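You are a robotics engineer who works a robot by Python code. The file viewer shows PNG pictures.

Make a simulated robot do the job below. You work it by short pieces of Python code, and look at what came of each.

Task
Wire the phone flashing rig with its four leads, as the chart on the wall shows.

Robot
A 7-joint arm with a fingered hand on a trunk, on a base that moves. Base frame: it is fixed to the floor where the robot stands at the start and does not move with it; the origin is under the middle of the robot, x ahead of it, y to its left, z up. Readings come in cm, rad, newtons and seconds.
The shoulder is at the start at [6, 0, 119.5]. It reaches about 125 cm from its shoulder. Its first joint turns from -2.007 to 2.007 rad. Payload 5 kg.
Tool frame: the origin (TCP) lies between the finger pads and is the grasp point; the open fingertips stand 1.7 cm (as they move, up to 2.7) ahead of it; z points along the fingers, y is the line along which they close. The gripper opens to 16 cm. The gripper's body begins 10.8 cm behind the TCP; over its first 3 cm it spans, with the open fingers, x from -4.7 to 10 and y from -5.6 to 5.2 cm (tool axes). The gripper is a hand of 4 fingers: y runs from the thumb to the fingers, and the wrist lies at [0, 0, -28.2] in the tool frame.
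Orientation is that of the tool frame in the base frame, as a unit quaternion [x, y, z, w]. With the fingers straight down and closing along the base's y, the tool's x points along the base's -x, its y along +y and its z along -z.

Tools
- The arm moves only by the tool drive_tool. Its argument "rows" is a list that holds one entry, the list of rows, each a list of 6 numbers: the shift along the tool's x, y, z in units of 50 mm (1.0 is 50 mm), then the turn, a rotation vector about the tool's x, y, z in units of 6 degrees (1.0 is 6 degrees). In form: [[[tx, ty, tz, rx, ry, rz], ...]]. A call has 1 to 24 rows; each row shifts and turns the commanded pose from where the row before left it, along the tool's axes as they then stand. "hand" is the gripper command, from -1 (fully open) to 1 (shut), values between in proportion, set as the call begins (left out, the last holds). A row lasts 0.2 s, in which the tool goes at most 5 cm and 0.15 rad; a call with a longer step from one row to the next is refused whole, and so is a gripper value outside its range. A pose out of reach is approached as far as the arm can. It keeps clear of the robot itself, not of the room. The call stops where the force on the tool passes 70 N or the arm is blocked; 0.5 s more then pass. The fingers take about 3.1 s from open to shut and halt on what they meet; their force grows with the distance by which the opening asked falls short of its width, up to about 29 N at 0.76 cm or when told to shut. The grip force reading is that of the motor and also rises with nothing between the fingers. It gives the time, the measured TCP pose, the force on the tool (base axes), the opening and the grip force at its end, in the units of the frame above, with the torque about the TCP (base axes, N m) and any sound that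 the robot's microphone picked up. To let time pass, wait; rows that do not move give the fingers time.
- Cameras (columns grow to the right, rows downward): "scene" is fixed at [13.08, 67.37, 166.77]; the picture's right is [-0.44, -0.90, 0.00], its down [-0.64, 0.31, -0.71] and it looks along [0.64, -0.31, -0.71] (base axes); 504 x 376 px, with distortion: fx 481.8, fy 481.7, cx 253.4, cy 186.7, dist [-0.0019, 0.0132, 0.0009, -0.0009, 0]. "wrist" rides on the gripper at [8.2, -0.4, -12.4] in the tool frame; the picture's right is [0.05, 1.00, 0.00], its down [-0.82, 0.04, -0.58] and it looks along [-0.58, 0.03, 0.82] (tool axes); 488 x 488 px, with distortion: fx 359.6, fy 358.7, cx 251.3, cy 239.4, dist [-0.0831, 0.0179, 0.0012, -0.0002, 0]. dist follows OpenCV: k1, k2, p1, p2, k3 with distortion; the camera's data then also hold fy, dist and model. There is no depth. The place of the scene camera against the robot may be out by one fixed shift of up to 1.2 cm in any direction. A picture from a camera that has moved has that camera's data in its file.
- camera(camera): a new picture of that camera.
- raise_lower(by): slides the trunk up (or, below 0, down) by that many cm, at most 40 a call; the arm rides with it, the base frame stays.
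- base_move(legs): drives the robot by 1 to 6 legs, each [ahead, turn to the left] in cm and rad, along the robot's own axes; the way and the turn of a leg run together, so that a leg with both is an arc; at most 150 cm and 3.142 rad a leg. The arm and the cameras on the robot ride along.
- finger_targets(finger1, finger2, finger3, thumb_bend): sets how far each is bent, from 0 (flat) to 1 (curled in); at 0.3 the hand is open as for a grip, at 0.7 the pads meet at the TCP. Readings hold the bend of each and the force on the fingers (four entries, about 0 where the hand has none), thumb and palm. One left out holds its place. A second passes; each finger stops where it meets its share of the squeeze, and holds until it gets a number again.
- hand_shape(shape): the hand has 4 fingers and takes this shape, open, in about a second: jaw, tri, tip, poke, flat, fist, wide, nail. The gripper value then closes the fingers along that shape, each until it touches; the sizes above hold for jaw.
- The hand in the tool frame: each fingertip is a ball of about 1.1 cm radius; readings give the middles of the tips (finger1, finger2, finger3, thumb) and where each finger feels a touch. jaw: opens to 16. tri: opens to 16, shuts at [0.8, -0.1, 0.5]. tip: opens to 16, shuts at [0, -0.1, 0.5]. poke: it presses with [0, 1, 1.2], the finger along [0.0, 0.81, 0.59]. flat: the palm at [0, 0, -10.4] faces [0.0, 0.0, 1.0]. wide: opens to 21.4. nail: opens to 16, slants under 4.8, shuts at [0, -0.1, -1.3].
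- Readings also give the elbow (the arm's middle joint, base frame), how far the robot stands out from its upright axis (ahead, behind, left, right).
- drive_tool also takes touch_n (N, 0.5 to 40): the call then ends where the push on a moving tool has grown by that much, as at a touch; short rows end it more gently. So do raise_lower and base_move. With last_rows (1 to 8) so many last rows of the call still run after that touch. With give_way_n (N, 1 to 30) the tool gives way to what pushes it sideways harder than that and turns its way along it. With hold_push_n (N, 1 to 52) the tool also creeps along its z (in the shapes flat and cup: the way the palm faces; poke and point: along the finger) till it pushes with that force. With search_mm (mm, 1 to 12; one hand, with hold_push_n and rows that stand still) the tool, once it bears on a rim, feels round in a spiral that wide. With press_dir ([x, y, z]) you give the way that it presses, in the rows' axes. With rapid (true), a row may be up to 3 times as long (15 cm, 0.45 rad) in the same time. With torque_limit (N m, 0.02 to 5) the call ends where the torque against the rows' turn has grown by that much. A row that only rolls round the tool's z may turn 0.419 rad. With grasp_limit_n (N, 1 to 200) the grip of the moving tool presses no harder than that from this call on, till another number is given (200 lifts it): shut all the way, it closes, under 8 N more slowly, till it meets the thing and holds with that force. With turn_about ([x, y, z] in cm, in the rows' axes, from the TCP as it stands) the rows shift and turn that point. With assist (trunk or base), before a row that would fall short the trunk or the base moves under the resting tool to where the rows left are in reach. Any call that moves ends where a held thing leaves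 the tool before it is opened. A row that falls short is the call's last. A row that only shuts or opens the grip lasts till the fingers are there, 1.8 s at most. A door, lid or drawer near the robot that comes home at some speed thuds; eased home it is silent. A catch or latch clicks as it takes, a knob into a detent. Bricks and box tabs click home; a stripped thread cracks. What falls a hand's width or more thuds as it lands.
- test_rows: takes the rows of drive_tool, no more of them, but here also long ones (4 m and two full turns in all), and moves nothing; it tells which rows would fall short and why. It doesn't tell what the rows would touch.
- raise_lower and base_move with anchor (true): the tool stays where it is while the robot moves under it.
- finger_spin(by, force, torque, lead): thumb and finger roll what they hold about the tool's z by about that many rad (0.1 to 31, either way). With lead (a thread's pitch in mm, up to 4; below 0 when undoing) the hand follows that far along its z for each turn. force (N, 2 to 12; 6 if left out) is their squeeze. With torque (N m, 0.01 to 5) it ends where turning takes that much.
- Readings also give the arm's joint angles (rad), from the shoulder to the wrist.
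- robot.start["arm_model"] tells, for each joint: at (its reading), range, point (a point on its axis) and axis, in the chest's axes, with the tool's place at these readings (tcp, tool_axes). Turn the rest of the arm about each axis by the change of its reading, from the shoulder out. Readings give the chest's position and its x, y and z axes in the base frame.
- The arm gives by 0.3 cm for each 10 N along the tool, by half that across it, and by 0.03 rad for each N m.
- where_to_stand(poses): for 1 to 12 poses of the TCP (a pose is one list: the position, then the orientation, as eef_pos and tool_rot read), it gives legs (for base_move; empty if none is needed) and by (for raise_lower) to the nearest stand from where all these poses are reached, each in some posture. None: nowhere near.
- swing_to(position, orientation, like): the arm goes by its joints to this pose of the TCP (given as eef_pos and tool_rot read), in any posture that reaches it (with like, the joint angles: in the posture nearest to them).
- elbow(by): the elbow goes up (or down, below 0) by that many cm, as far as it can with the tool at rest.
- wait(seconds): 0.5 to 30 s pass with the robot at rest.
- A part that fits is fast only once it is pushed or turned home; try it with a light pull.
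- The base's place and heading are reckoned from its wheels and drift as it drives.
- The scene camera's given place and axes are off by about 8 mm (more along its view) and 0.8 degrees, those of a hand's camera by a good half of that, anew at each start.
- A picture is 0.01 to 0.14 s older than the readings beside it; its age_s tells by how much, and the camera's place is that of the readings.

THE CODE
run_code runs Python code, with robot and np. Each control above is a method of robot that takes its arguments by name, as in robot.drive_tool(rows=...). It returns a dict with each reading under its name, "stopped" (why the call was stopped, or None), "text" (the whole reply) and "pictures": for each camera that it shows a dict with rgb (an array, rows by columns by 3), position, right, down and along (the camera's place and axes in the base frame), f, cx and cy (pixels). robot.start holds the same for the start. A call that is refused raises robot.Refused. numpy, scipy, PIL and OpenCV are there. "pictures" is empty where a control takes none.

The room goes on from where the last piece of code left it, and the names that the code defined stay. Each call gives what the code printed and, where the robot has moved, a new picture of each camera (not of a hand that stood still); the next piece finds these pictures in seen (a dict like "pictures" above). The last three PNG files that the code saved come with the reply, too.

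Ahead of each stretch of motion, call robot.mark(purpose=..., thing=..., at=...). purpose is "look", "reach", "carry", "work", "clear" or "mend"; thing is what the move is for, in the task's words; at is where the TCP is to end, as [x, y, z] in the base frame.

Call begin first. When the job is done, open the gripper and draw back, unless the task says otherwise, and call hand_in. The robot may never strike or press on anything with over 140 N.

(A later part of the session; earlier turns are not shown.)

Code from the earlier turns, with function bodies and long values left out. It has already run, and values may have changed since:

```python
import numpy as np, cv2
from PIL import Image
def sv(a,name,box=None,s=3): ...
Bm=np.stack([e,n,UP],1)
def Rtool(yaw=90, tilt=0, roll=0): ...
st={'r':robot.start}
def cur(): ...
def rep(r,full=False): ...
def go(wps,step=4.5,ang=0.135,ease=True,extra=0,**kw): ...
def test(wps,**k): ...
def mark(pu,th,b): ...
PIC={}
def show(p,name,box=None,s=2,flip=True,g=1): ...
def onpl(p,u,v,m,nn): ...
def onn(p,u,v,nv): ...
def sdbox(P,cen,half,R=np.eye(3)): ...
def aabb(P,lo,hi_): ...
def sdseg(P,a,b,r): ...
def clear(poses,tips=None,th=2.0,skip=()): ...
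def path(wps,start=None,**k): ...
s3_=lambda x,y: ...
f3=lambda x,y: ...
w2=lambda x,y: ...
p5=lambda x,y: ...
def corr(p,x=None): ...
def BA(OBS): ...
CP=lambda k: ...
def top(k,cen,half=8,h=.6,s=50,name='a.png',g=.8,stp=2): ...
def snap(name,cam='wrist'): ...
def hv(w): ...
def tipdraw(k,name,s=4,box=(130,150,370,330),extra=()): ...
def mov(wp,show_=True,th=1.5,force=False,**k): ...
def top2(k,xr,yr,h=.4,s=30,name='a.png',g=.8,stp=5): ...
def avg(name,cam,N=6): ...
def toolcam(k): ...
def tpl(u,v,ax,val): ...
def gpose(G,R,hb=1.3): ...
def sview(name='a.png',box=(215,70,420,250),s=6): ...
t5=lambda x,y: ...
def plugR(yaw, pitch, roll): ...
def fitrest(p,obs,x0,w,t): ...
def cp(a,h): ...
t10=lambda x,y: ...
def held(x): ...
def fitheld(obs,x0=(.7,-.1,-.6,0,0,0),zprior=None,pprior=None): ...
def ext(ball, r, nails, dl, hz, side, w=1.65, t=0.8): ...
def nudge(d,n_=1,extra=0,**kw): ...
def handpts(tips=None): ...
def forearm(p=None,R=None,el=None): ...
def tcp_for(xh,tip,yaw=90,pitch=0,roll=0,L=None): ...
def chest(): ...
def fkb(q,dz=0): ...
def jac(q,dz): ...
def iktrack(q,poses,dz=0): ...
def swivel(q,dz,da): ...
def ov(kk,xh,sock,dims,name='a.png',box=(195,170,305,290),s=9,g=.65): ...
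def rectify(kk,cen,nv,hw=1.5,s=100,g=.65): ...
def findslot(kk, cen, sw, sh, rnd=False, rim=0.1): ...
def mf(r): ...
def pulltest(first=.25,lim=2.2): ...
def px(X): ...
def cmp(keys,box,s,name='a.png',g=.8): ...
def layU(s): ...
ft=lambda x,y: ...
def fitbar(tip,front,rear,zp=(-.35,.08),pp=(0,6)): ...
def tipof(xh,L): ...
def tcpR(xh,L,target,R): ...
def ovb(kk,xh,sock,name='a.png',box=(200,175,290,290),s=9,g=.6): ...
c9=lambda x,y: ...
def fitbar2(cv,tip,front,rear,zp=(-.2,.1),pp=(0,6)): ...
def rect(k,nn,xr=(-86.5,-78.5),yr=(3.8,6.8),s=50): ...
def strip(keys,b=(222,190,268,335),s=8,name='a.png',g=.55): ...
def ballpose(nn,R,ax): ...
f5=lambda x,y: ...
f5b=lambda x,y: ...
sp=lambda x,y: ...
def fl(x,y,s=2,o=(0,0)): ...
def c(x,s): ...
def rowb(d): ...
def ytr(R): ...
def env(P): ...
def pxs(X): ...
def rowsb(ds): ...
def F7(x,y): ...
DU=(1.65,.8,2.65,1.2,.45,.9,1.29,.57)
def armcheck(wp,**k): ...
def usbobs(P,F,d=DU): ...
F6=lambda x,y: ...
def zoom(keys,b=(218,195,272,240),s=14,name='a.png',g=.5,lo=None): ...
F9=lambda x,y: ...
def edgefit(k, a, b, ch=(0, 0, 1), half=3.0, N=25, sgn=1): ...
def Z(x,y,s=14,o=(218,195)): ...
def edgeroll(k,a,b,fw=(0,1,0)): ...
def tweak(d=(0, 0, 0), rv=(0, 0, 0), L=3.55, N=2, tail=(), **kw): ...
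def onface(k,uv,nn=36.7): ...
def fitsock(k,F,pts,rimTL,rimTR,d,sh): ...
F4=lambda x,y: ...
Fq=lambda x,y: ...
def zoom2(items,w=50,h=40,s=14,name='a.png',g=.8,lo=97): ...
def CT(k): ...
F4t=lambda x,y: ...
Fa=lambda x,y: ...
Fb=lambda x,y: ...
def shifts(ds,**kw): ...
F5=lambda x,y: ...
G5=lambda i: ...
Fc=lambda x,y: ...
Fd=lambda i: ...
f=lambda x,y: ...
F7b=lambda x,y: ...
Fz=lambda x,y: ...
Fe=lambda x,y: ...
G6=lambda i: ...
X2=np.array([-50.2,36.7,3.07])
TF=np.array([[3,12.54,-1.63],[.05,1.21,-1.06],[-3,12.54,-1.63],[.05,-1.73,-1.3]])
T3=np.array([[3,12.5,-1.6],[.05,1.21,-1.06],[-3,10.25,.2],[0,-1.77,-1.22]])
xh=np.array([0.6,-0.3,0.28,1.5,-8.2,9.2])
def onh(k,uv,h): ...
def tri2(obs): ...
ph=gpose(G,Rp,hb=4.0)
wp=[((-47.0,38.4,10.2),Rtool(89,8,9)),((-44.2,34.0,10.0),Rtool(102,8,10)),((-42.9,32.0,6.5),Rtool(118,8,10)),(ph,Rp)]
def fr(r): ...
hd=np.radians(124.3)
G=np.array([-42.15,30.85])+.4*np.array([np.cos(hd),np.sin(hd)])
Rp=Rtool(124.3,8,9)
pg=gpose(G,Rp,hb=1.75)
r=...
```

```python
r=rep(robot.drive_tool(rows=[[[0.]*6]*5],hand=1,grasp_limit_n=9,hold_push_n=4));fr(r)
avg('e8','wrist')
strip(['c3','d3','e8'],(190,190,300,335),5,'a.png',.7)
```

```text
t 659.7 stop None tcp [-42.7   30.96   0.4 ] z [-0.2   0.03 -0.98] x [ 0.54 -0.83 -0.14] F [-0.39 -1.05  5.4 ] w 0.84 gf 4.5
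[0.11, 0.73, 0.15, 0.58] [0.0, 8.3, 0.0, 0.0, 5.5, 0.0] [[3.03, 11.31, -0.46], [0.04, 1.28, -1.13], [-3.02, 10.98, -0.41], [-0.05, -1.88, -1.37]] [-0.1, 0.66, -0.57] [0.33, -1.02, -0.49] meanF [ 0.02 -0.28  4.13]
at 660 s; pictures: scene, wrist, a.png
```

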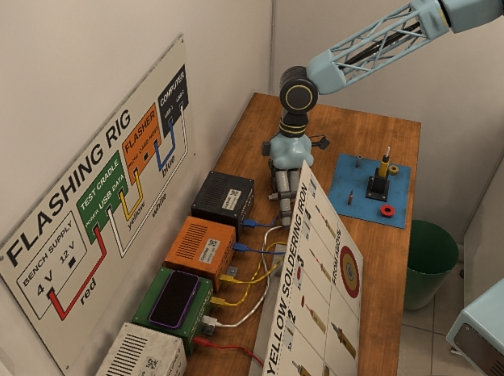

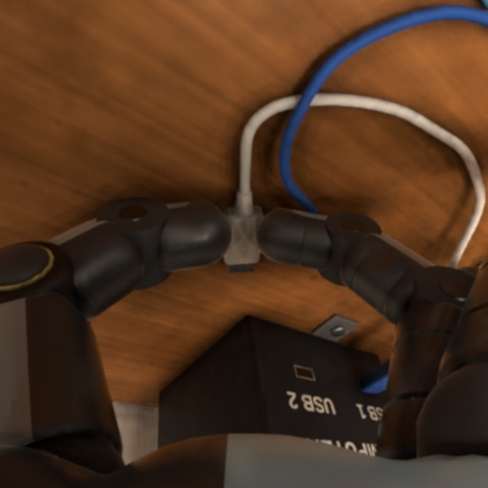

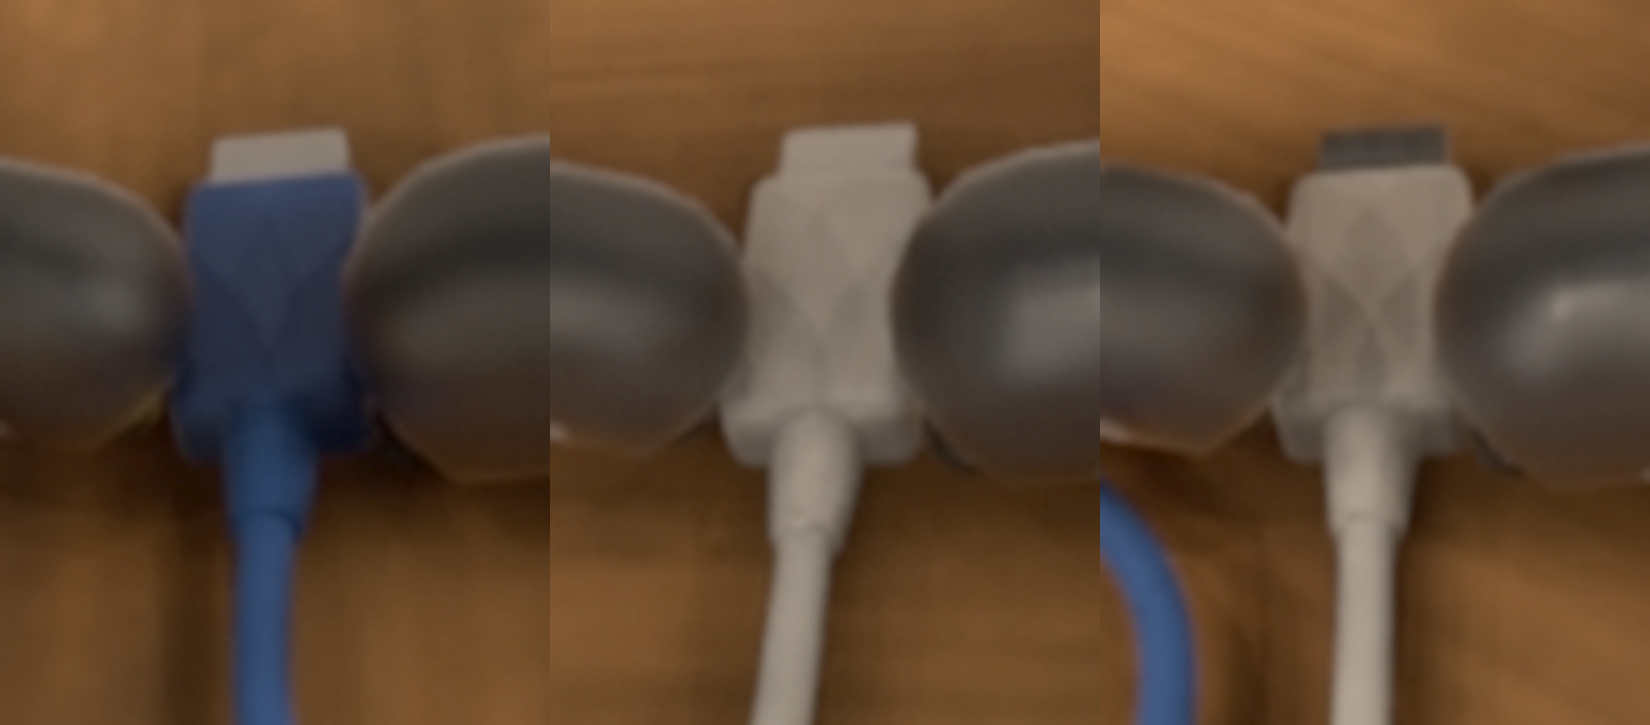

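```python
mark('carry','white lead plug to COMPUTER USB 2',(-50.2,32.9,3.4))
r=shifts([(0,0,.4),(0,0,.7),(0,0,.8),(0,0,.7)]);fr(r)
r=rep(robot.finger_targets(finger1=0,finger3=0));fr(r)
avg('e9','wrist',8)
strip(['e8','e9'],(190,190,300,335),7,'a.png',.7)
```

```text
t 661.0 stop None tcp [-42.57  31.     2.88] z [-0.2   0.03 -0.98] x [ 0.54 -0.83 -0.14] F [-0.65 -0.47  0.6 ] w 0.54 gf 9.2
[0.17, 0.73, 0.25, 0.58] [0.1, 8.3, 0.0, 0.0, 8.2, 0.1] [[2.93, 10.59, -0.03], [0.03, 1.38, -1.08], [-2.98, 9.81, 0.28], [0.03, -1.85, -1.29]] [-0.08, 0.6, -0.12] [0.01, -1.06, -0.19] meanF None
t 662.0 stop None tcp [-42.58  30.99   2.87] z [-0.2   0.03 -0.98] x [ 0.54 -0.83 -0.14] F [ 0.39  0.9  -0.8 ] w 12.54 gf 8.6
[0.06, 0.73, 0.14, 0.58] [0.0, 8.3, 0.1, 0.0, 8.3, 0.0] [[2.94, 11.87, -0.94], [0.03, 1.38, -1.08], [-2.96, 10.98, -0.38], [0.03, -1.85, -1.29]] [-0.01, 0.65, -0.13] [0.01, -1.0, -0.2] meanF [-0.2   0.09 -0.13]
at 662 s; pictures: scene, wrist, a.png
```

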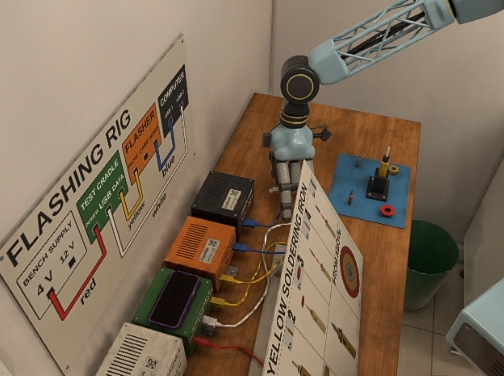

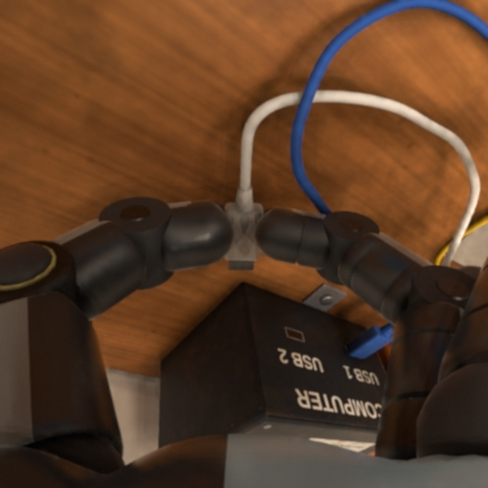

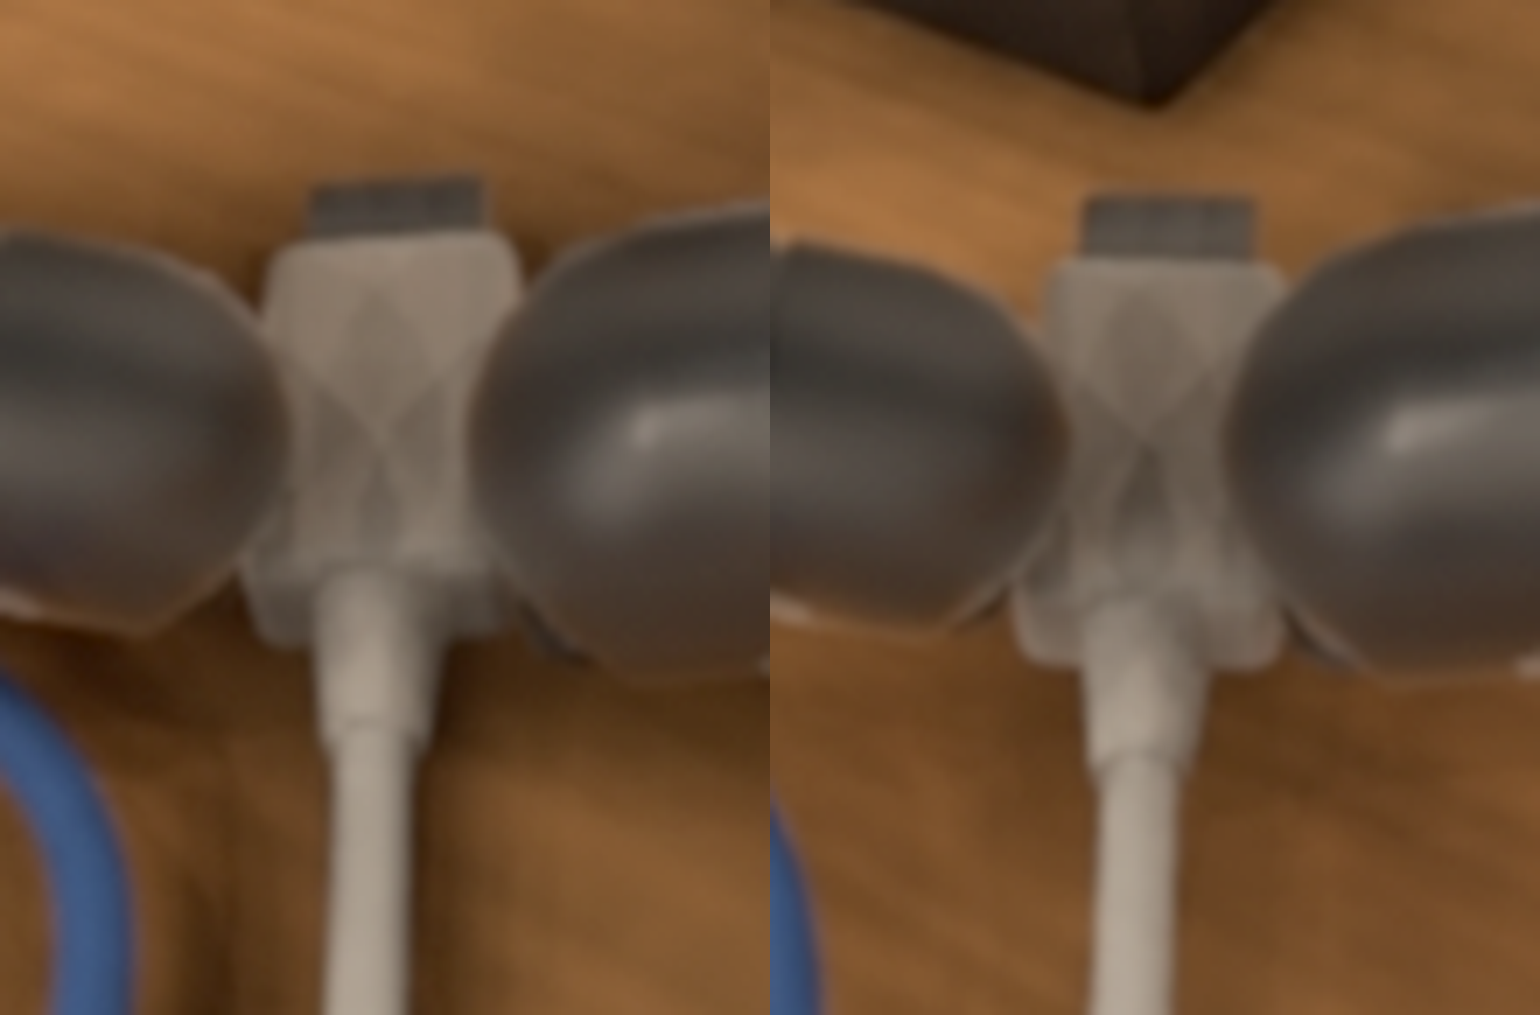

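```python
x9=fitheld(usbobs({'tTL':(1083,197),'tTR':(1257,196),'fTL':(1052,258),'fTR':(1290,260),'rBL':(1020,663),'rBR':(1283,670)},F7),xh,(0.2,.05))
a,b,s_=edgefit('e9',(236,218),(257,218),(-1,0,1),2.5,25,1);print(a,b,s_)
p,R=PIC['e9']['tcp'];fw=(Bm.T@R)@held(x9)[1][:,0];print('roll in bench',edgeroll('e9',a,b,fw),ytr(R))
a,b,s_=edgefit('e9',(236,226.6),(257,226.6),(1,1,1),2.5,25,1);print(a,b,s_,edgeroll('e9',a,b,fw))
ov('e9',x9,X2,DU,'a.png',box=(190,170,310,300),s=7)
```

```text
held [ 0.47 -0.27  0.16 -0.33 -8.52 -2.84] sd [0.04 0.02 0.06 0.6  0.72 1.58] rms 0.7804208183899491
[236.   217.24] [257.   217.38] 0.0897654950616647
roll in bench -6.566071664739923 [124.12   7.98   8.76]
[236.   226.44] [257.   227.02] 0.07372419841801602 -8.339690620578782
at 662 s; pictures: a.png
```

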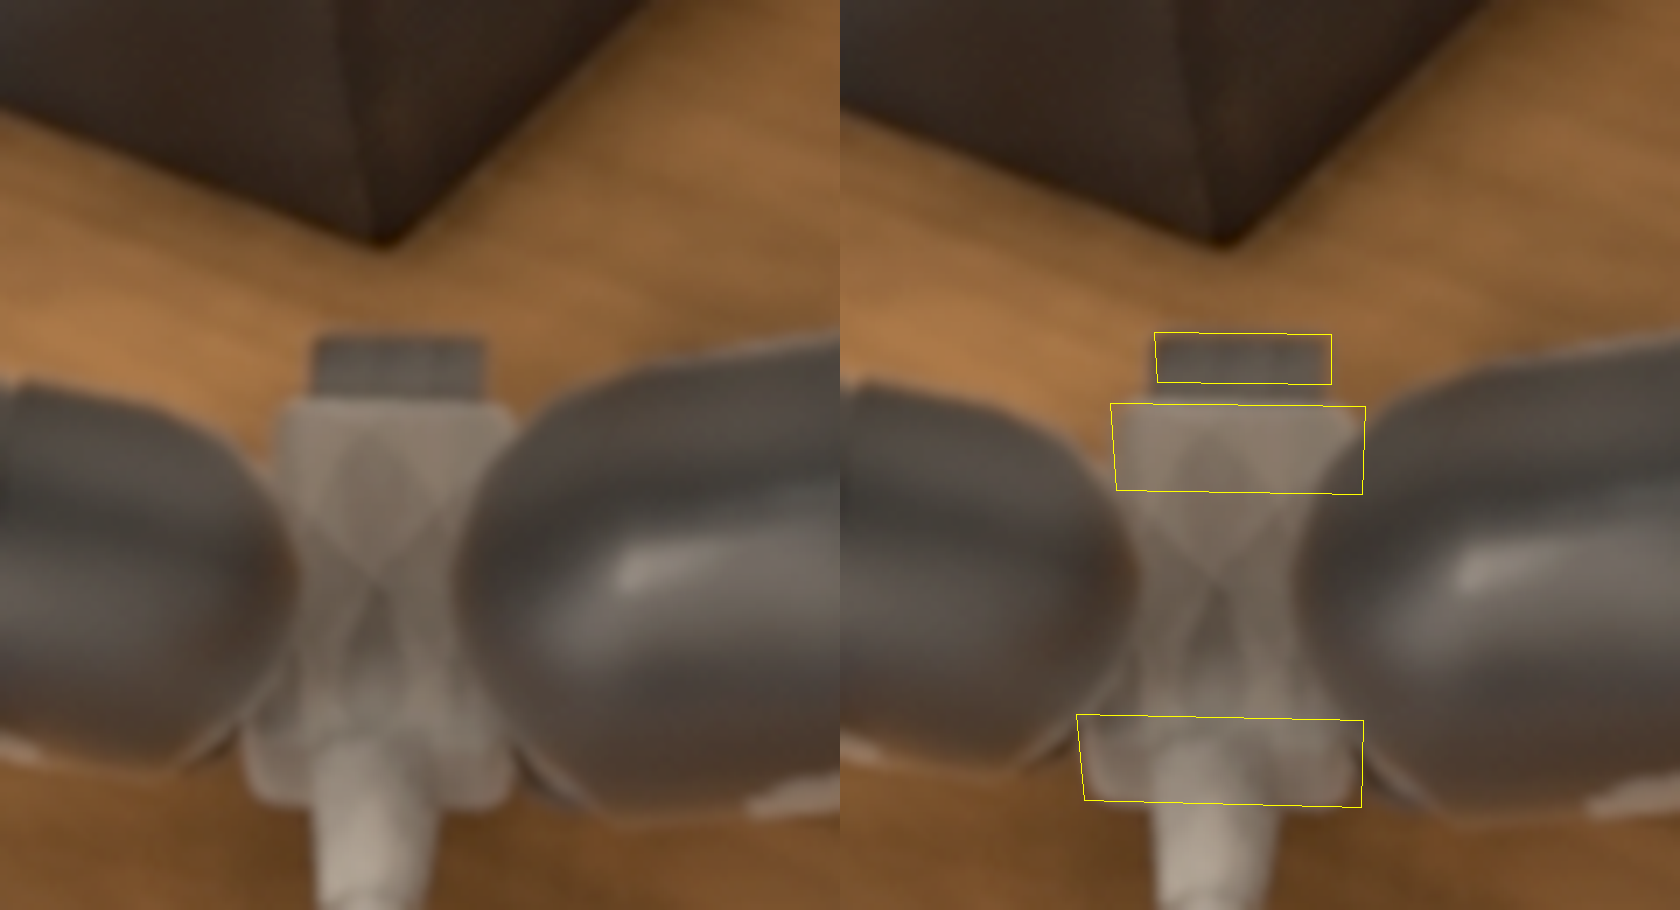

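```python
xh=np.array([0.47,-0.26,0.16,0.5,-8.5,-1.8]);X2=np.array([-50.3,36.7,3.07])
pf,Rf=tcp_for(xh,X2+[0,-.75,0.05],95.5,1.0,1.5,3.55);print(pf,ytr(Rf))
mark('carry','white lead plug to COMPUTER USB 2',pf)
wp=[((-44.6,31.3,4.3),Rtool(111,8.5,9)),((-49.2,32.1,4.3),Rtool(98,9.5,7)),(pf,Rf)]
print(clear(path(wp),TF,1.5),clear(path(wp),T3,1.5))
r=mov(wp,step=2.5,touch_n=3.5);fr(r)
avg('e10','wrist',8)
show(PIC['e10'],'a.png',None,2,True,.7)
ov('e10',xh,X2,DU,'b.png',box=(190,170,310,300),s=7)
```

```text
[-50.24  32.83   3.31] [95.06  9.47  3.38]
{'flasher': (1.18, 'f3', 18), 'computer': (1.45, 'f3', 18)} {'flasher': (0.69, 'f3', 18), 'computer': (0.86, 'f3', 18), 'pHOST': (0.45, 'f3', 18)}
clear {'flasher': (0.89, 'f3', 18), 'pHOST': (0.43, 'f3', 18), 'computer': (1.1, 'f3', 18)}
t 666.0 stop None tcp [-50.25  32.75   3.22] z [-0.07  0.16 -0.98] x [ 0.08 -0.98 -0.16] F [-0.06 -1.55  0.  ] w 12.33 gf 8.3
[0.08, 0.73, 0.12, 0.58] [0.0, 8.4, 0.0, 0.1, 8.3, 0.0] [[3.03, 11.69, -0.8], [0.03, 1.38, -1.08], [-3.0, 11.17, -0.54], [0.03, -1.85, -1.29]] [-0.14, 0.57, -0.08] [0.07, -1.04, -0.12] meanF None
at 666 s; pictures: scene, wrist, a.png, b.png
```

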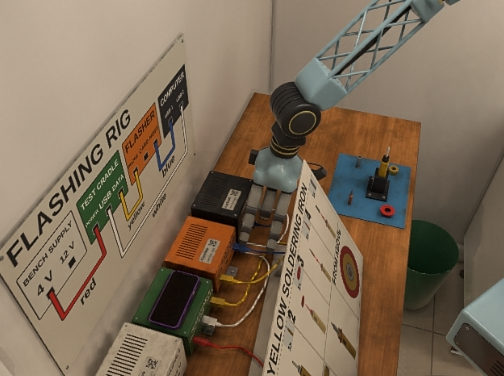

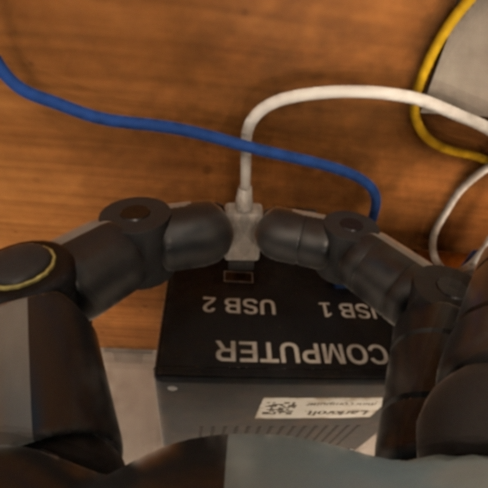

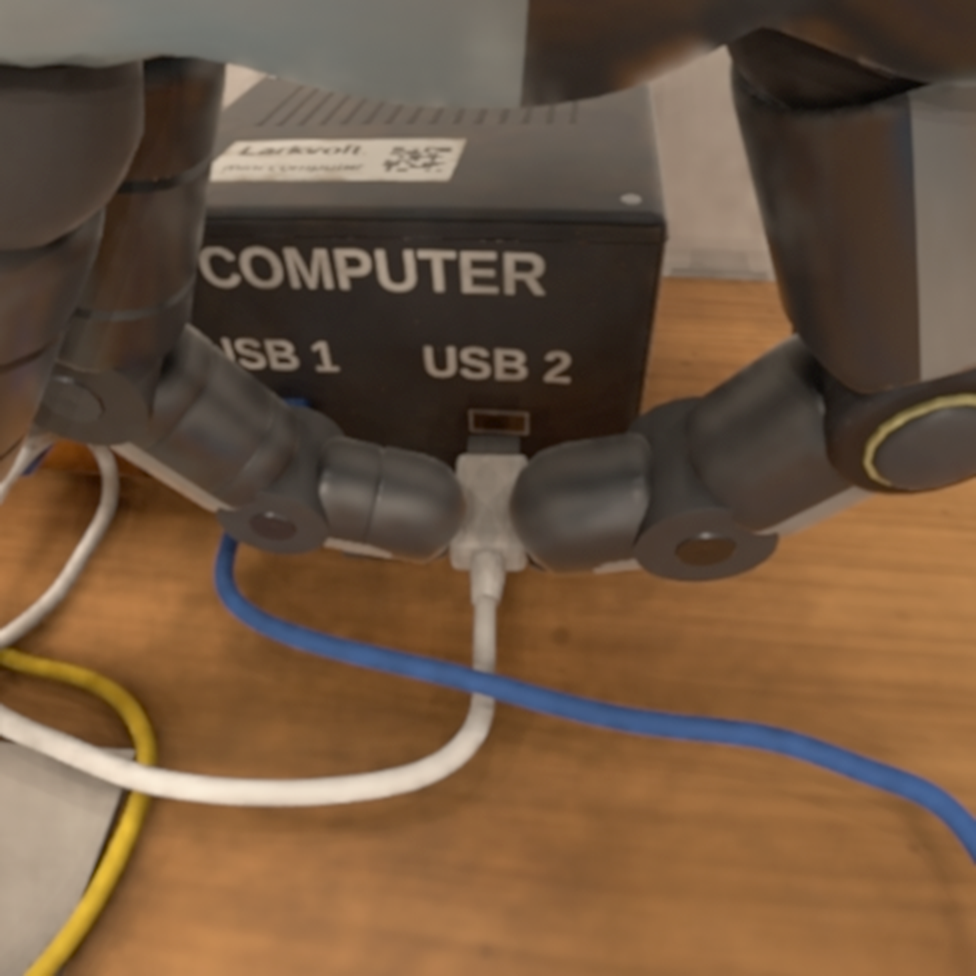

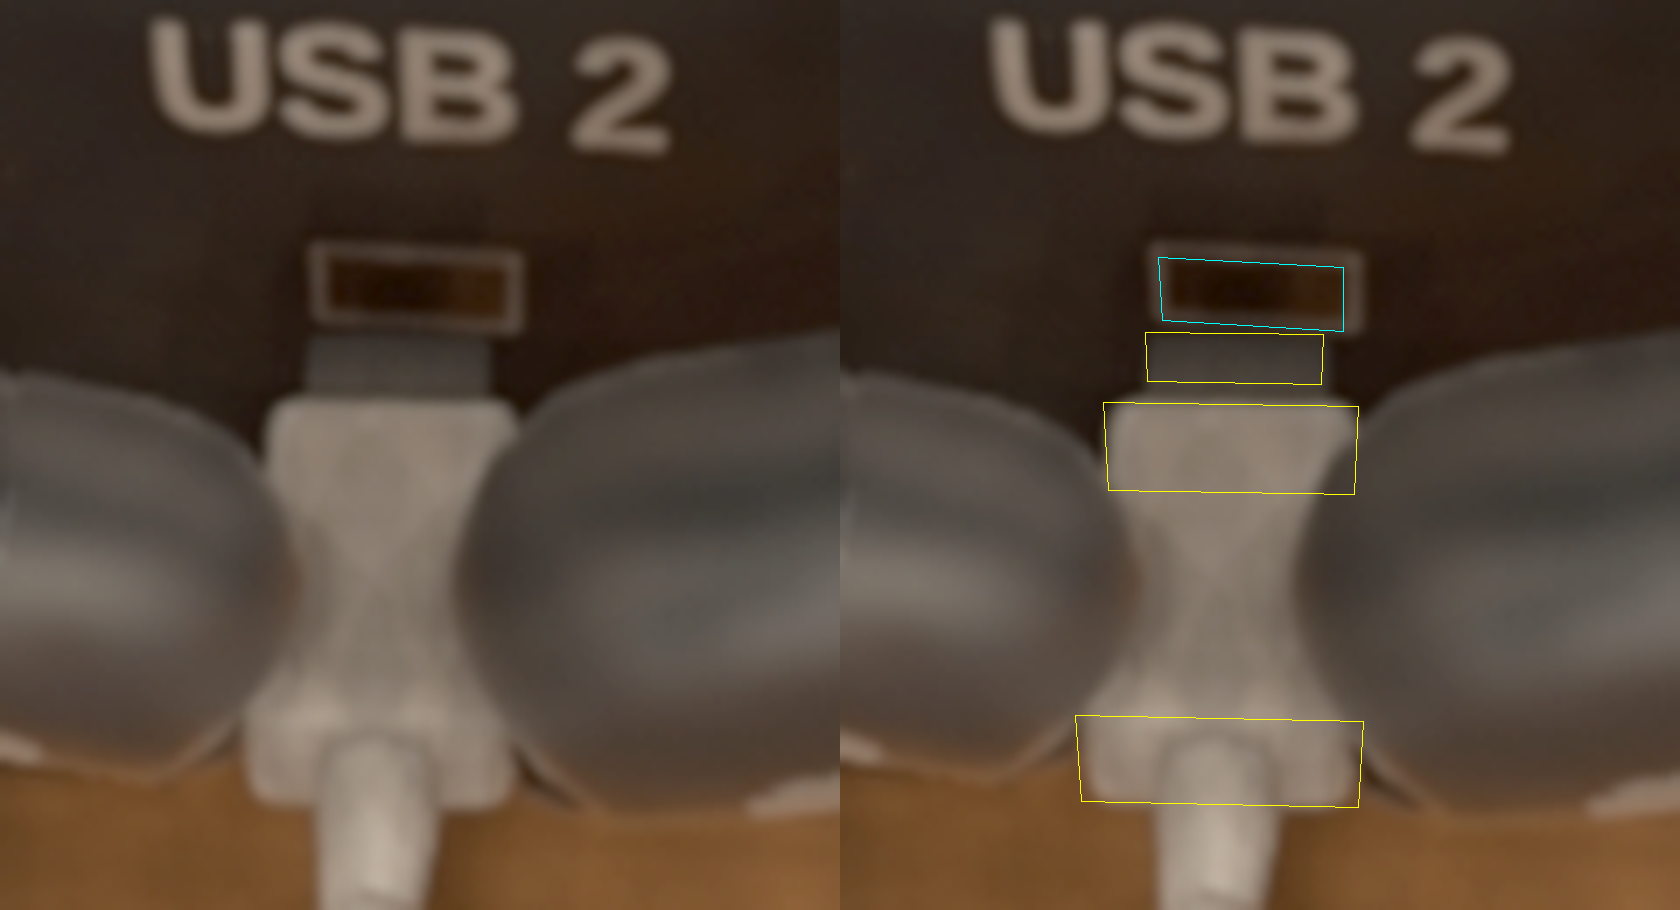

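```python
def F7c(x,y): return (487-(190+(x+.5)/7-.5),487-(170+(y+.5)/7-.5))
rim=np.array([onface('e10',F7c(*q)) for q in ((309,241),(523,252),(314,322),(523,334))]);inn=np.array([onface('e10',F7c(*q)) for q in ((329,257),(506,266),(330,313),(506,320))])
print(rim,rim.mean(0));print(inn,inn.mean(0))
x10=fitheld(usbobs({'tTL':(311,336),'tTR':(489,337),'rBL':(243,806),'rBR':(517,812),'rTL':(238,716),'rTR':(520,722)},F7c),xh,(0.2,.04))
p,R=cur()
for x_ in (xh,x10): print('tip',p+(Bm.T@R)@tipof(x_,3.55), (Bm.T@R)@held(x_)[1][:,0])
fw=(Bm.T@R)@held(x10)[1][:,0]
a,b,s_=edgefit('e10',(235,226.5),(258,226.8),(1,1,1),2.5,25,1);print('body edge',a,b,s_,edgeroll('e10',a,b,fw))
a,b,s_=edgefit('e10',(237,217.5),(257,217.8),(-1,0,1.5),2.,25,1);print('tip edge',a,b,s_,edgeroll('e10',a,b,fw))
print(ytr(R))
strip(['c8','c9','c10','e10'],(215,170,285,300),6,'a.png',.6)
```

```text
[[-51.    36.7    3.49]
 [-49.52  36.7    3.5 ]
 [-51.    36.7    2.77]
 [-49.51  36.7    2.76]] [-50.26  36.7    3.13]
[[-50.87  36.7    3.36]
 [-49.64  36.7    3.37]
 [-50.88  36.7    2.86]
 [-49.63  36.7    2.88]] [-50.26  36.7    3.12]
held [ 0.51 -0.26  0.13 -0.16 -8.84 -2.59] sd [0.03 0.01 0.04 0.4  0.55 1.1 ] rms 0.24130139199437176
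tip [-50.32  35.87   3.03] [-0.1   0.99  0.02]
tip [-50.27  35.83   3.03] [-0.09  1.    0.01]
body edge [235.   226.88] [258.   227.12] 0.052509867008492986 -0.7765610708361611
tip edge [237.   217.55] [257.   217.62] 0.17095578465438327 -0.34229050116786763
[95.38  9.43  3.29]
at 666 s; pictures: a.png
```

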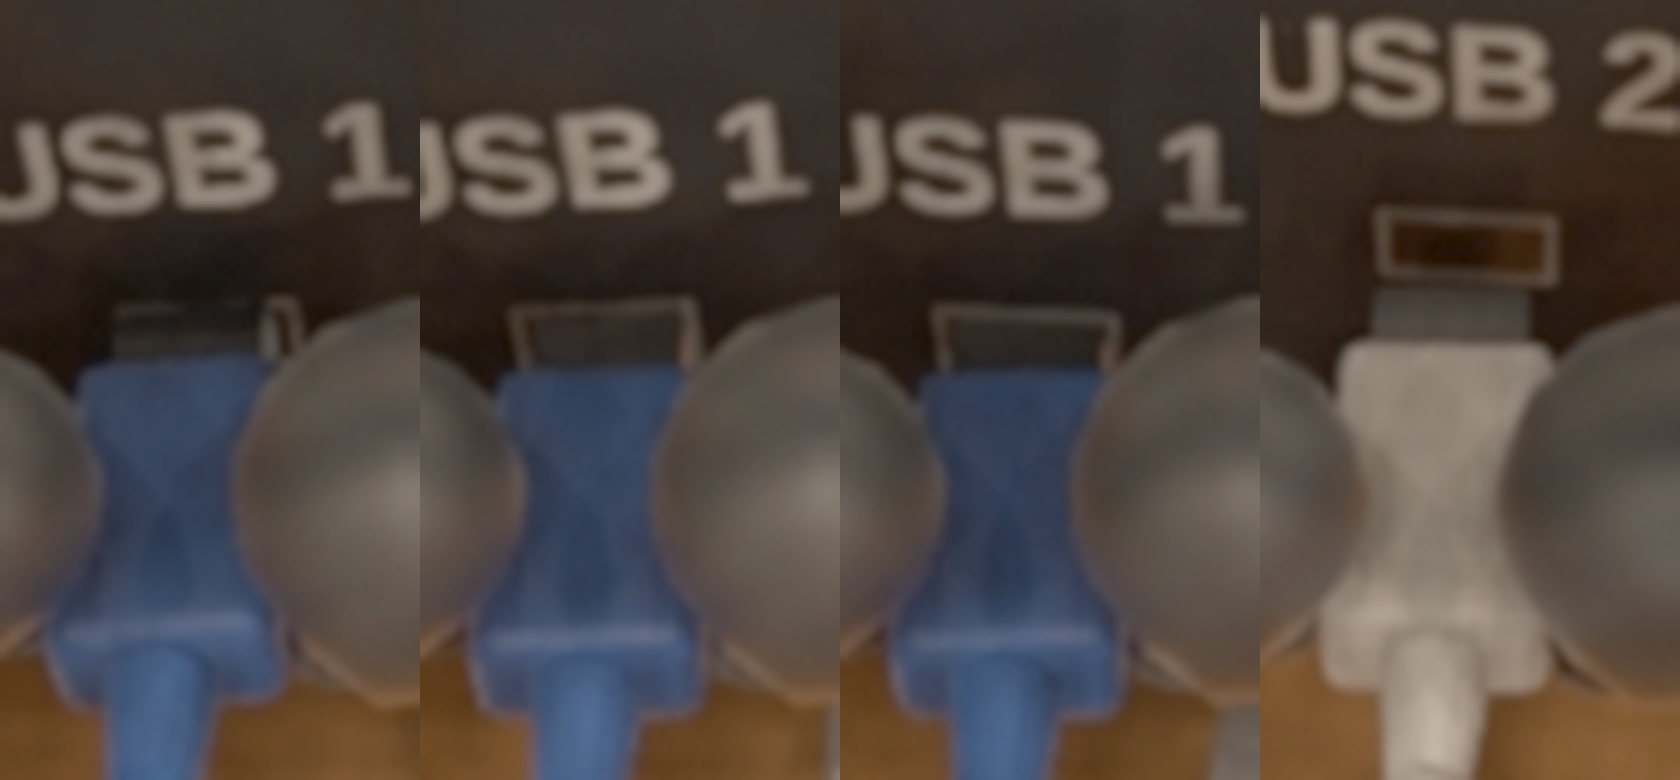

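```python
xh=x10.copy();X2=np.array([-50.26,36.7,3.12])
mark('work','white lead plug into COMPUTER USB 2',(-50.15,34.05,3.35))
r=tweak((0.03,.55,.09),(0,0,1.5),N=2,tail=[(0,.12,0),(0,0,0),(0,0,0)],touch_n=3);fr(r)
avg('e11','wrist',8)
p,R=cur();print('tip',p+(Bm.T@R)@tipof(xh,3.55),ytr(R))
ov('e11',xh,X2,DU,'b.png',box=(210,185,290,250),s=11,g=.55)
```

```text
t 667.4 stop None tcp [-50.27  33.52   3.37] z [-0.07  0.16 -0.99] x [ 0.1  -0.98 -0.16] F [-0.03 -0.85 -0.6 ] w 12.33 gf 8.3
[0.08, 0.73, 0.12, 0.58] [0.0, 8.3, 0.0, 0.0, 8.2, 0.1] [[3.03, 11.69, -0.8], [0.03, 1.38, -1.08], [-3.0, 11.17, -0.54], [0.03, -1.85, -1.29]] [-0.06, 0.58, -0.14] [-0.04, -1.02, -0.14] meanF [ 0.11 -0.69 -0.51]
tip [-50.35  36.6    3.18] [96.51  9.36  3.24]
at 667 s; pictures: scene, wrist, b.png
```

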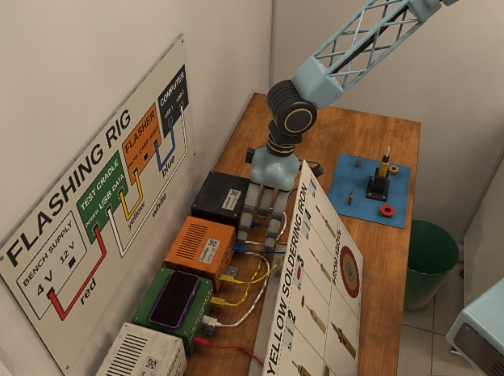

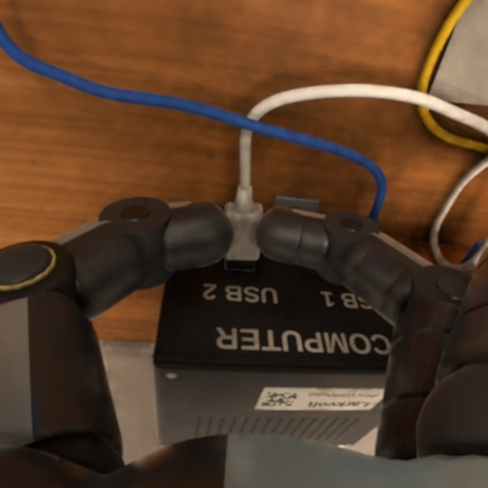

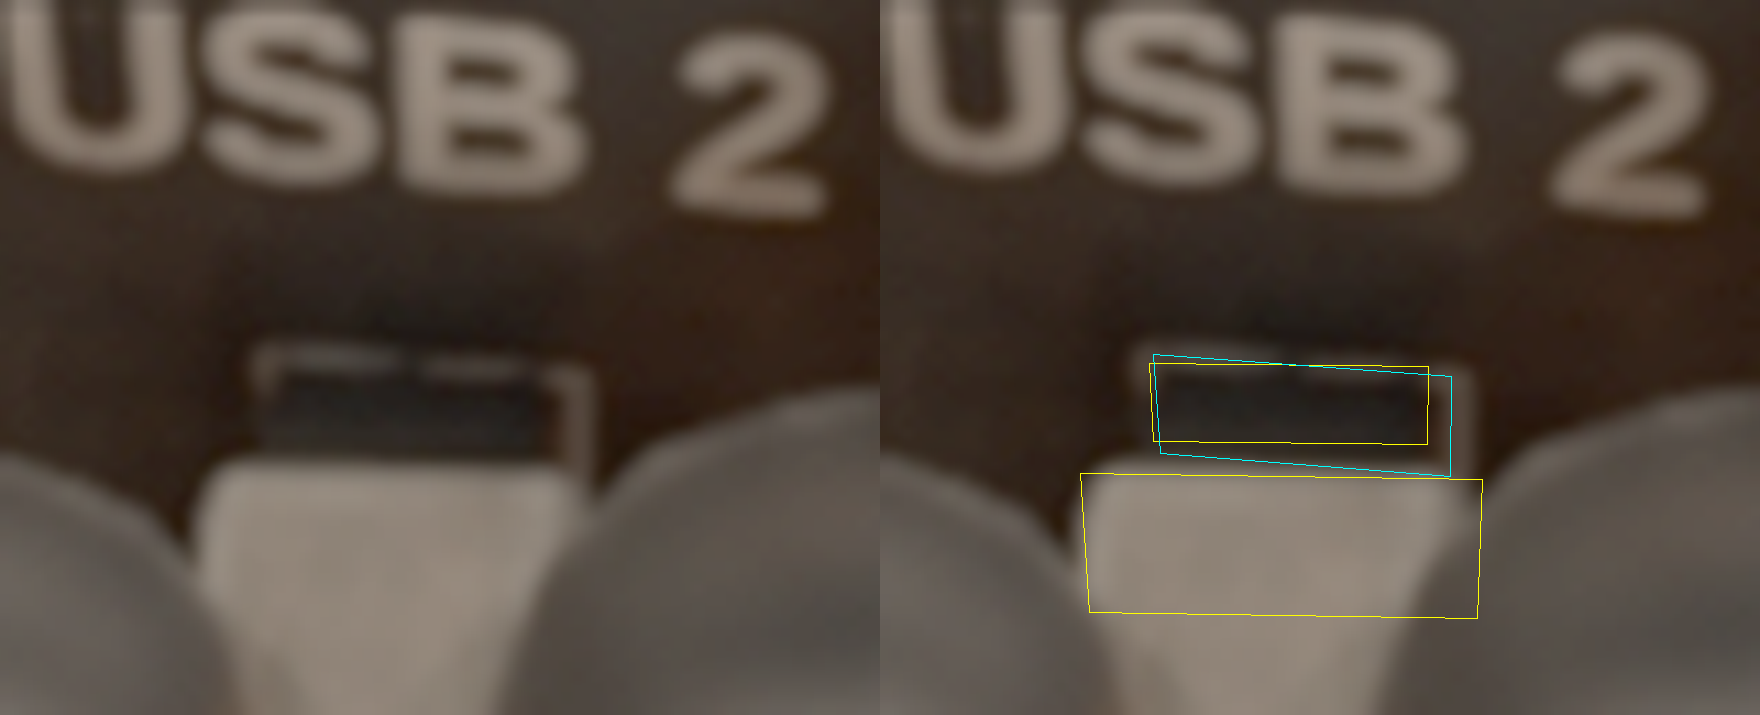

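```python
r=shifts([(.09,0,-.08),(0,.1,0),(0,.1,0),(0,0,0),(0,0,0),(0,0,0)],touch_n=2.5);fr(r)
avg('e12','wrist',8)
p,R=cur();print('tip',p+(Bm.T@R)@tipof(xh,3.55),ytr(R))
ov('e12',xh,X2,DU,'b.png',box=(210,185,290,250),s=11,g=.55)
strip(['e11','e12'],(200,170,295,305),7,'a.png',.6)
```

```text
t 668.7 stop stopped in row 4: the force on the tool changed by as much as was asked; the commanded pose now lies on the row's line, as far along as the tool got tcp [-50.11  33.56   3.32] z [-0.08  0.16 -0.98] x [ 0.1  -0.98 -0.16] F [-0.17 -0.84  0.4 ] w 12.32 gf 8.4
[0.08, 0.73, 0.12, 0.58] [0.0, 9.0, 0.0, 0.0, 8.8, 0.0] [[3.03, 11.69, -0.8], [0.03, 1.38, -1.08], [-3.0, 11.17, -0.54], [0.03, -1.85, -1.29]] [-0.11, 0.52, -0.14] [-0.04, -0.91, -0.1] meanF None
tip [-50.2   36.64   3.14] [96.51  9.51  3.29]
at 669 s; pictures: scene, wrist, b.png, a.png
```

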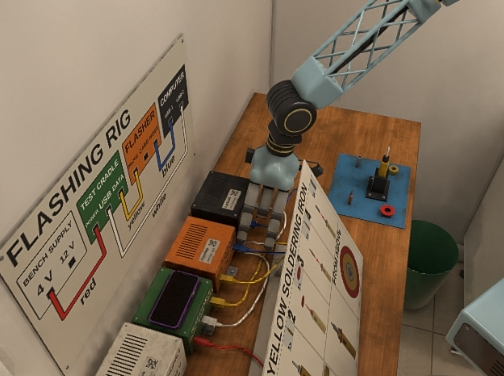

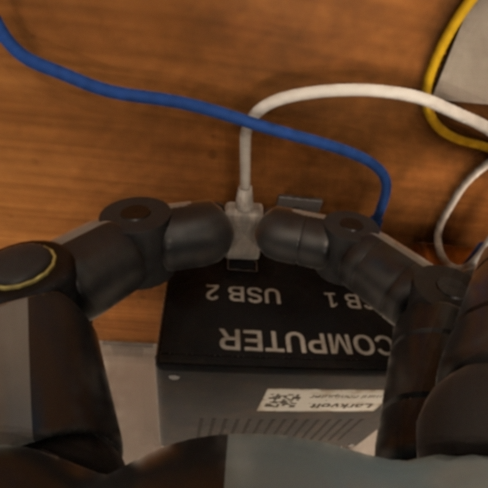

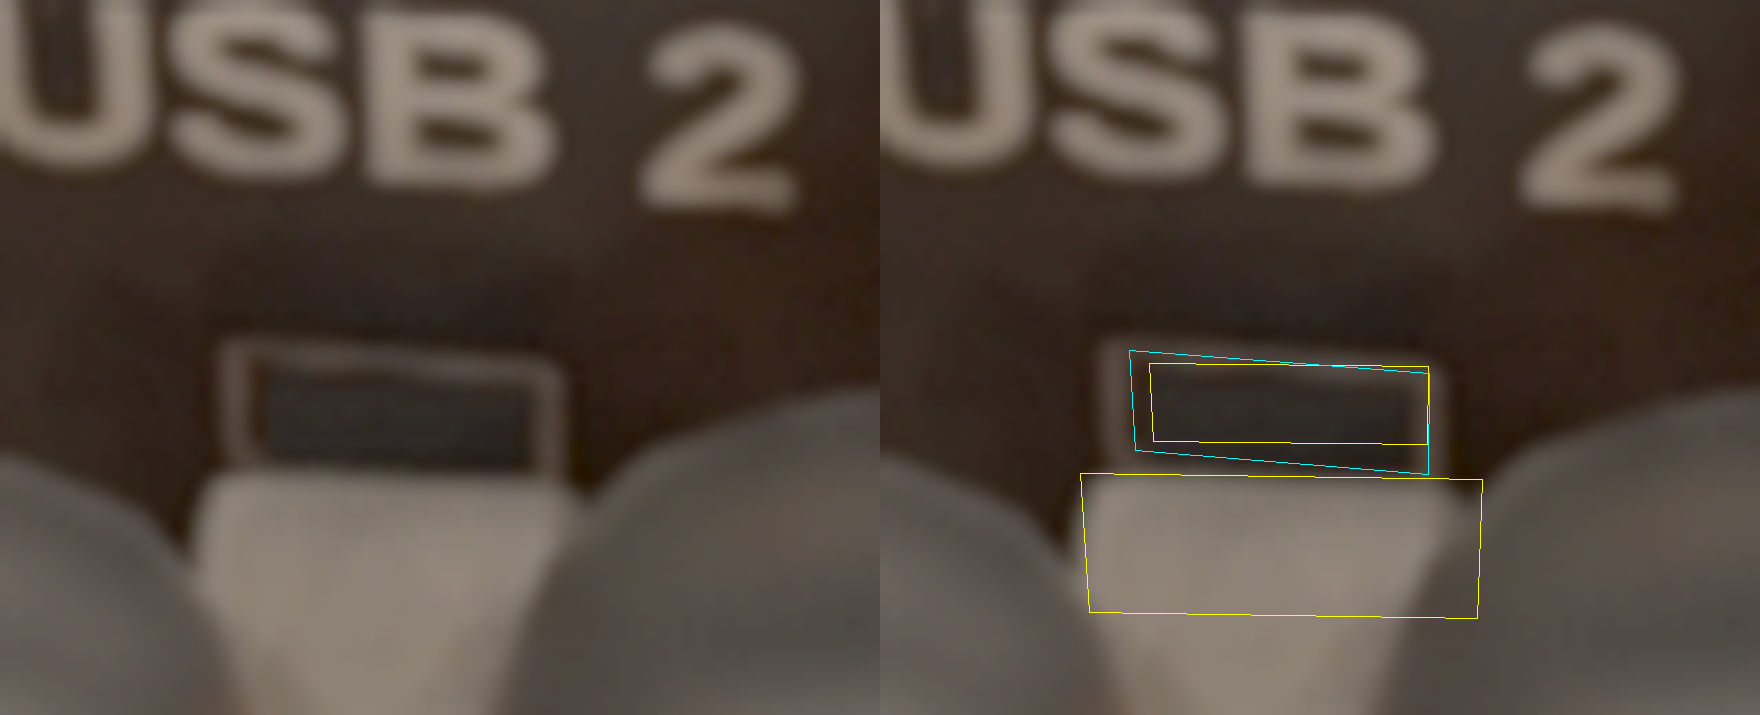

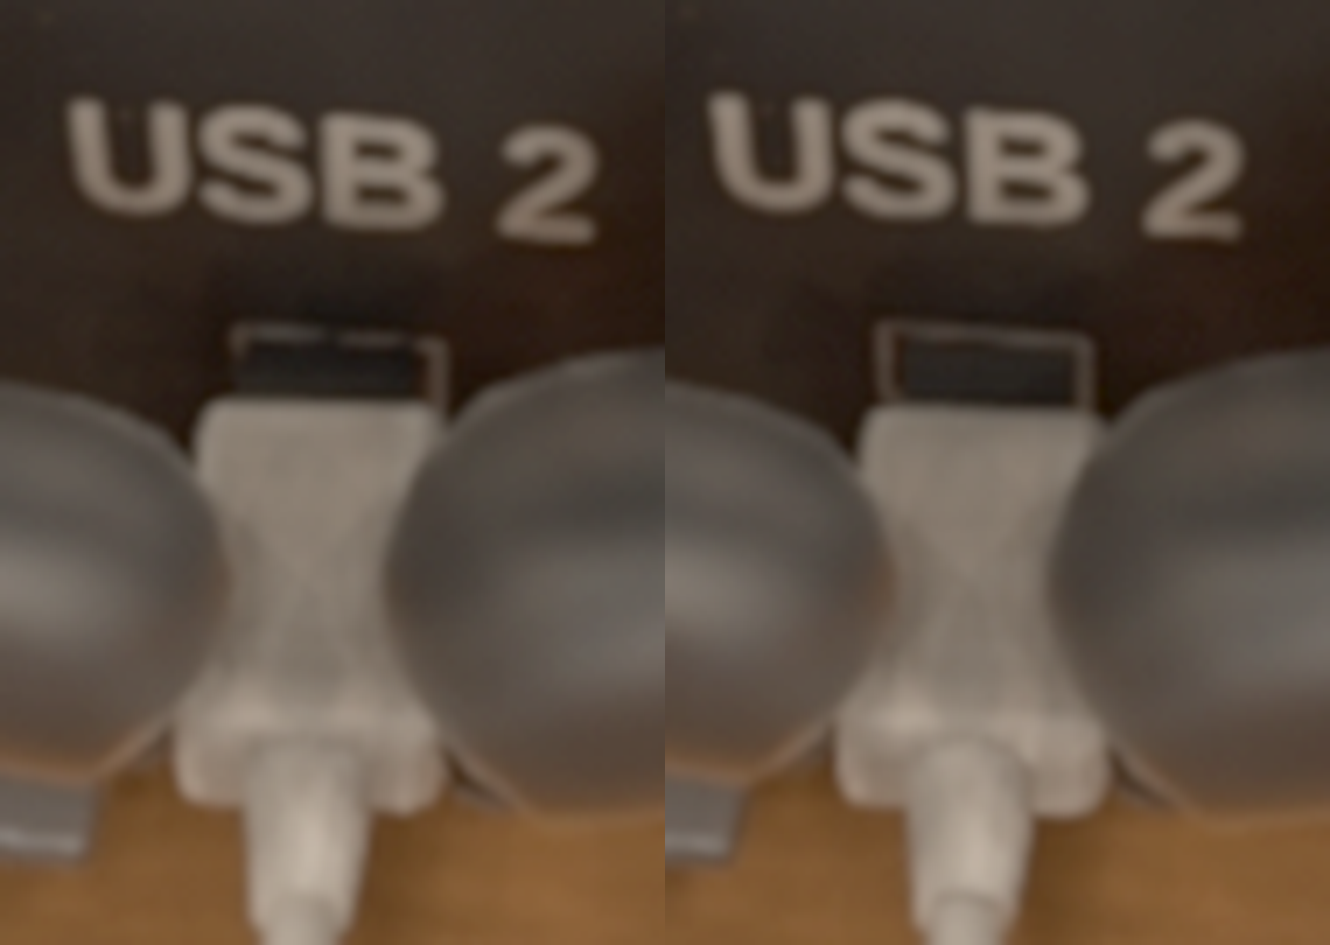

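```python
import matplotlib
def prof(k,x0,x1,y0,y1,axis,ch):
    im=PIC[k]['rgb'][::-1,::-1].astype(float)@np.array(ch,float)
    return im[y0:y1,x0:x1].mean(axis).round(1)
avg('e12','wrist',16)
np.set_printoptions(linewidth=200)
for x0,x1 in((235,240),(243,249),(252,257)):
    print('col',x0,'lum',prof('e12',x0,x1,212,230,1,(1/3,1/3,1/3)),'\n      r-b',prof('e12',x0,x1,212,230,1,(1,0,-1)))
print('row lum',prof('e12',227,265,221,225,0,(1/3,1/3,1/3)),'\n r-b',prof('e12',227,265,221,225,0,(1,0,-1)))
p,R=cur();fw=(Bm.T@R)@held(xh)[1][:,0]
for k in('e10','e11','e12'):
    a,b,s_=edgefit(k,(235,226.8),(257,227.3),(1,1,1),2.5,25,1);p_,R_=PIC[k]['tcp'];print(k,'body edge',a,b,s_,edgeroll(k,a,b,(Bm.T@R_)@held(xh)[1][:,0]))
    a,b,s_=edgefit(k,(228.3,231),(227.8,236),(1,1,1),2.5,10,-1);a2,b2,s2=edgefit(k,(224.5,274),(224.8,281),(0,0,1),2.5,10,-1);print('  left side',a,b,a2,b2)
a=PIC['e12']['rgb'][::-1,::-1][205:235,222:270].astype(float);a=np.clip((a-5)/45,0,1)**.8*255
Image.fromarray(a.astype(np.uint8)).resize((48*28,30*28),Image.BICUBIC).save('a.png')
```

```text
Traceback (most recent call last):
  File "code391", line 1, in <module>
    import matplotlib
ModuleNotFoundError: No module named 'matplotlib'
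at 669 s; pictures: none, as the robot has not moved
```

```python
def prof(k,x0,x1,y0,y1,axis,ch):
    im=PIC[k]['rgb'][::-1,::-1].astype(float)@np.array(ch,float)
    return im[y0:y1,x0:x1].mean(axis).round(1)
avg('e12','wrist',16)
np.set_printoptions(linewidth=200)
for x0,x1 in((235,240),(243,249),(252,257)):
    print('col',x0,'lum',prof('e12',x0,x1,212,230,1,(1/3,1/3,1/3)),'\n      r-b',prof('e12',x0,x1,212,230,1,(1,0,-1)))
print('row lum',prof('e12',227,265,221,225,0,(1/3,1/3,1/3)),'\n r-b',prof('e12',227,265,221,225,0,(1,0,-1)))
for k in('e10','e11','e12'):
    a,b,s_=edgefit(k,(235,226.8),(257,227.3),(1,1,1),2.5,25,1);p_,R_=PIC[k]['tcp'];print(k,'body edge',a,b,s_,edgeroll(k,a,b,(Bm.T@R_)@held(xh)[1][:,0]))
    a,b,s_=edgefit(k,(228.3,231),(227.8,236),(1,1,1),2.5,10,-1);a2,b2,s2=edgefit(k,(224.5,274),(224.8,281),(0,0,1),2.5,10,-1);print('  left side',a,b,a2,b2)
a=PIC['e12']['rgb'][::-1,::-1][205:235,222:270].astype(float);a=np.clip((a-5)/45,0,1)**.8*255
Image.fromarray(a.astype(np.uint8)).resize((48*28,30*28),Image.BICUBIC).save('a.png')
```

```text
col 235 lum [ 8.1  7.3  6.8 10.1 19.1 23.6 17.8 11.6 11.1 11.5 11.4 11.1 10.9 10.7 10.7 23.2 46.8 64.4] 
      r-b [ 6.   6.6  6.4  8.6 10.2 11.2  9.8  7.4  6.   5.2  4.6  4.4  4.2  4.6  6.4  9.4 14.2 17.8]
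col 243 lum [ 8.9  8.1  6.6  6.1 12.9 21.4 19.6 12.3 10.6 11.4 11.1 10.7 10.3 10.1  8.3 13.9 34.4 55.4] 
      r-b [ 6.7  5.5  5.2  6.2  8.   9.2  8.8  7.5  5.8  4.8  4.2  4.   3.7  3.7  4.5  7.7 11.7 15.3]
col 252 lum [ 7.9  7.3  6.7  5.9  7.1 17.7 26.8 20.5 12.2 10.5 10.5  9.5  8.5  8.1  6.6  8.8 27.9 51.1] 
      r-b [ 6.   5.2  6.   6.2  7.2 10.  10.8 10.4  7.4  5.8  4.6  4.   3.6  3.6  4.   6.2 10.  14.2]
row lum [ 7.3  6.4  9.4 20.2 25.9 17.9  9.2 10.4 11.2 11.1 11.2 11.1 11.5 11.7 11.5 11.2 10.8 10.4 10.8 10.9 11.2 11.2 11.2 11.  10.3  9.9 10.2  9.9  9.7  9.1  8.9 14.6 22.8 22.1 11.8  5.2  5.4  5.5] 
 r-b [ 8.2  9.2 10.8 13.8 15.  14.5 11.   7.2  5.5  4.2  4.5  4.5  4.2  4.2  4.2  4.2  4.   4.2  4.2  4.   4.   4.5  4.8  4.2  4.5  4.5  4.5  4.5  4.2  4.8  6.8 10.2 12.5 13.2 11.5  9.   8.5  8.2]
e10 body edge [235.   226.87] [257.   227.12] 0.05024225019616227 -0.8494360226892523
  left side [227.92 230.96] [227.86 236.01] [224.64 273.99] [225.07 280.99]
e11 body edge [235.   226.99] [257.   227.37] 0.03536095699163624 -0.9766707969102878
  left side [227.9  230.96] [227.86 236.01] [224.75 273.99] [224.83 281.  ]
e12 body edge [234.98 227.66] [256.97 228.47] 0.05041347360590393 -2.3441296669675826
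  left side [227.91 230.96] [227.66 235.99] [224.19 274.01] [224.27 281.02]
at 669 s; pictures: a.png
```

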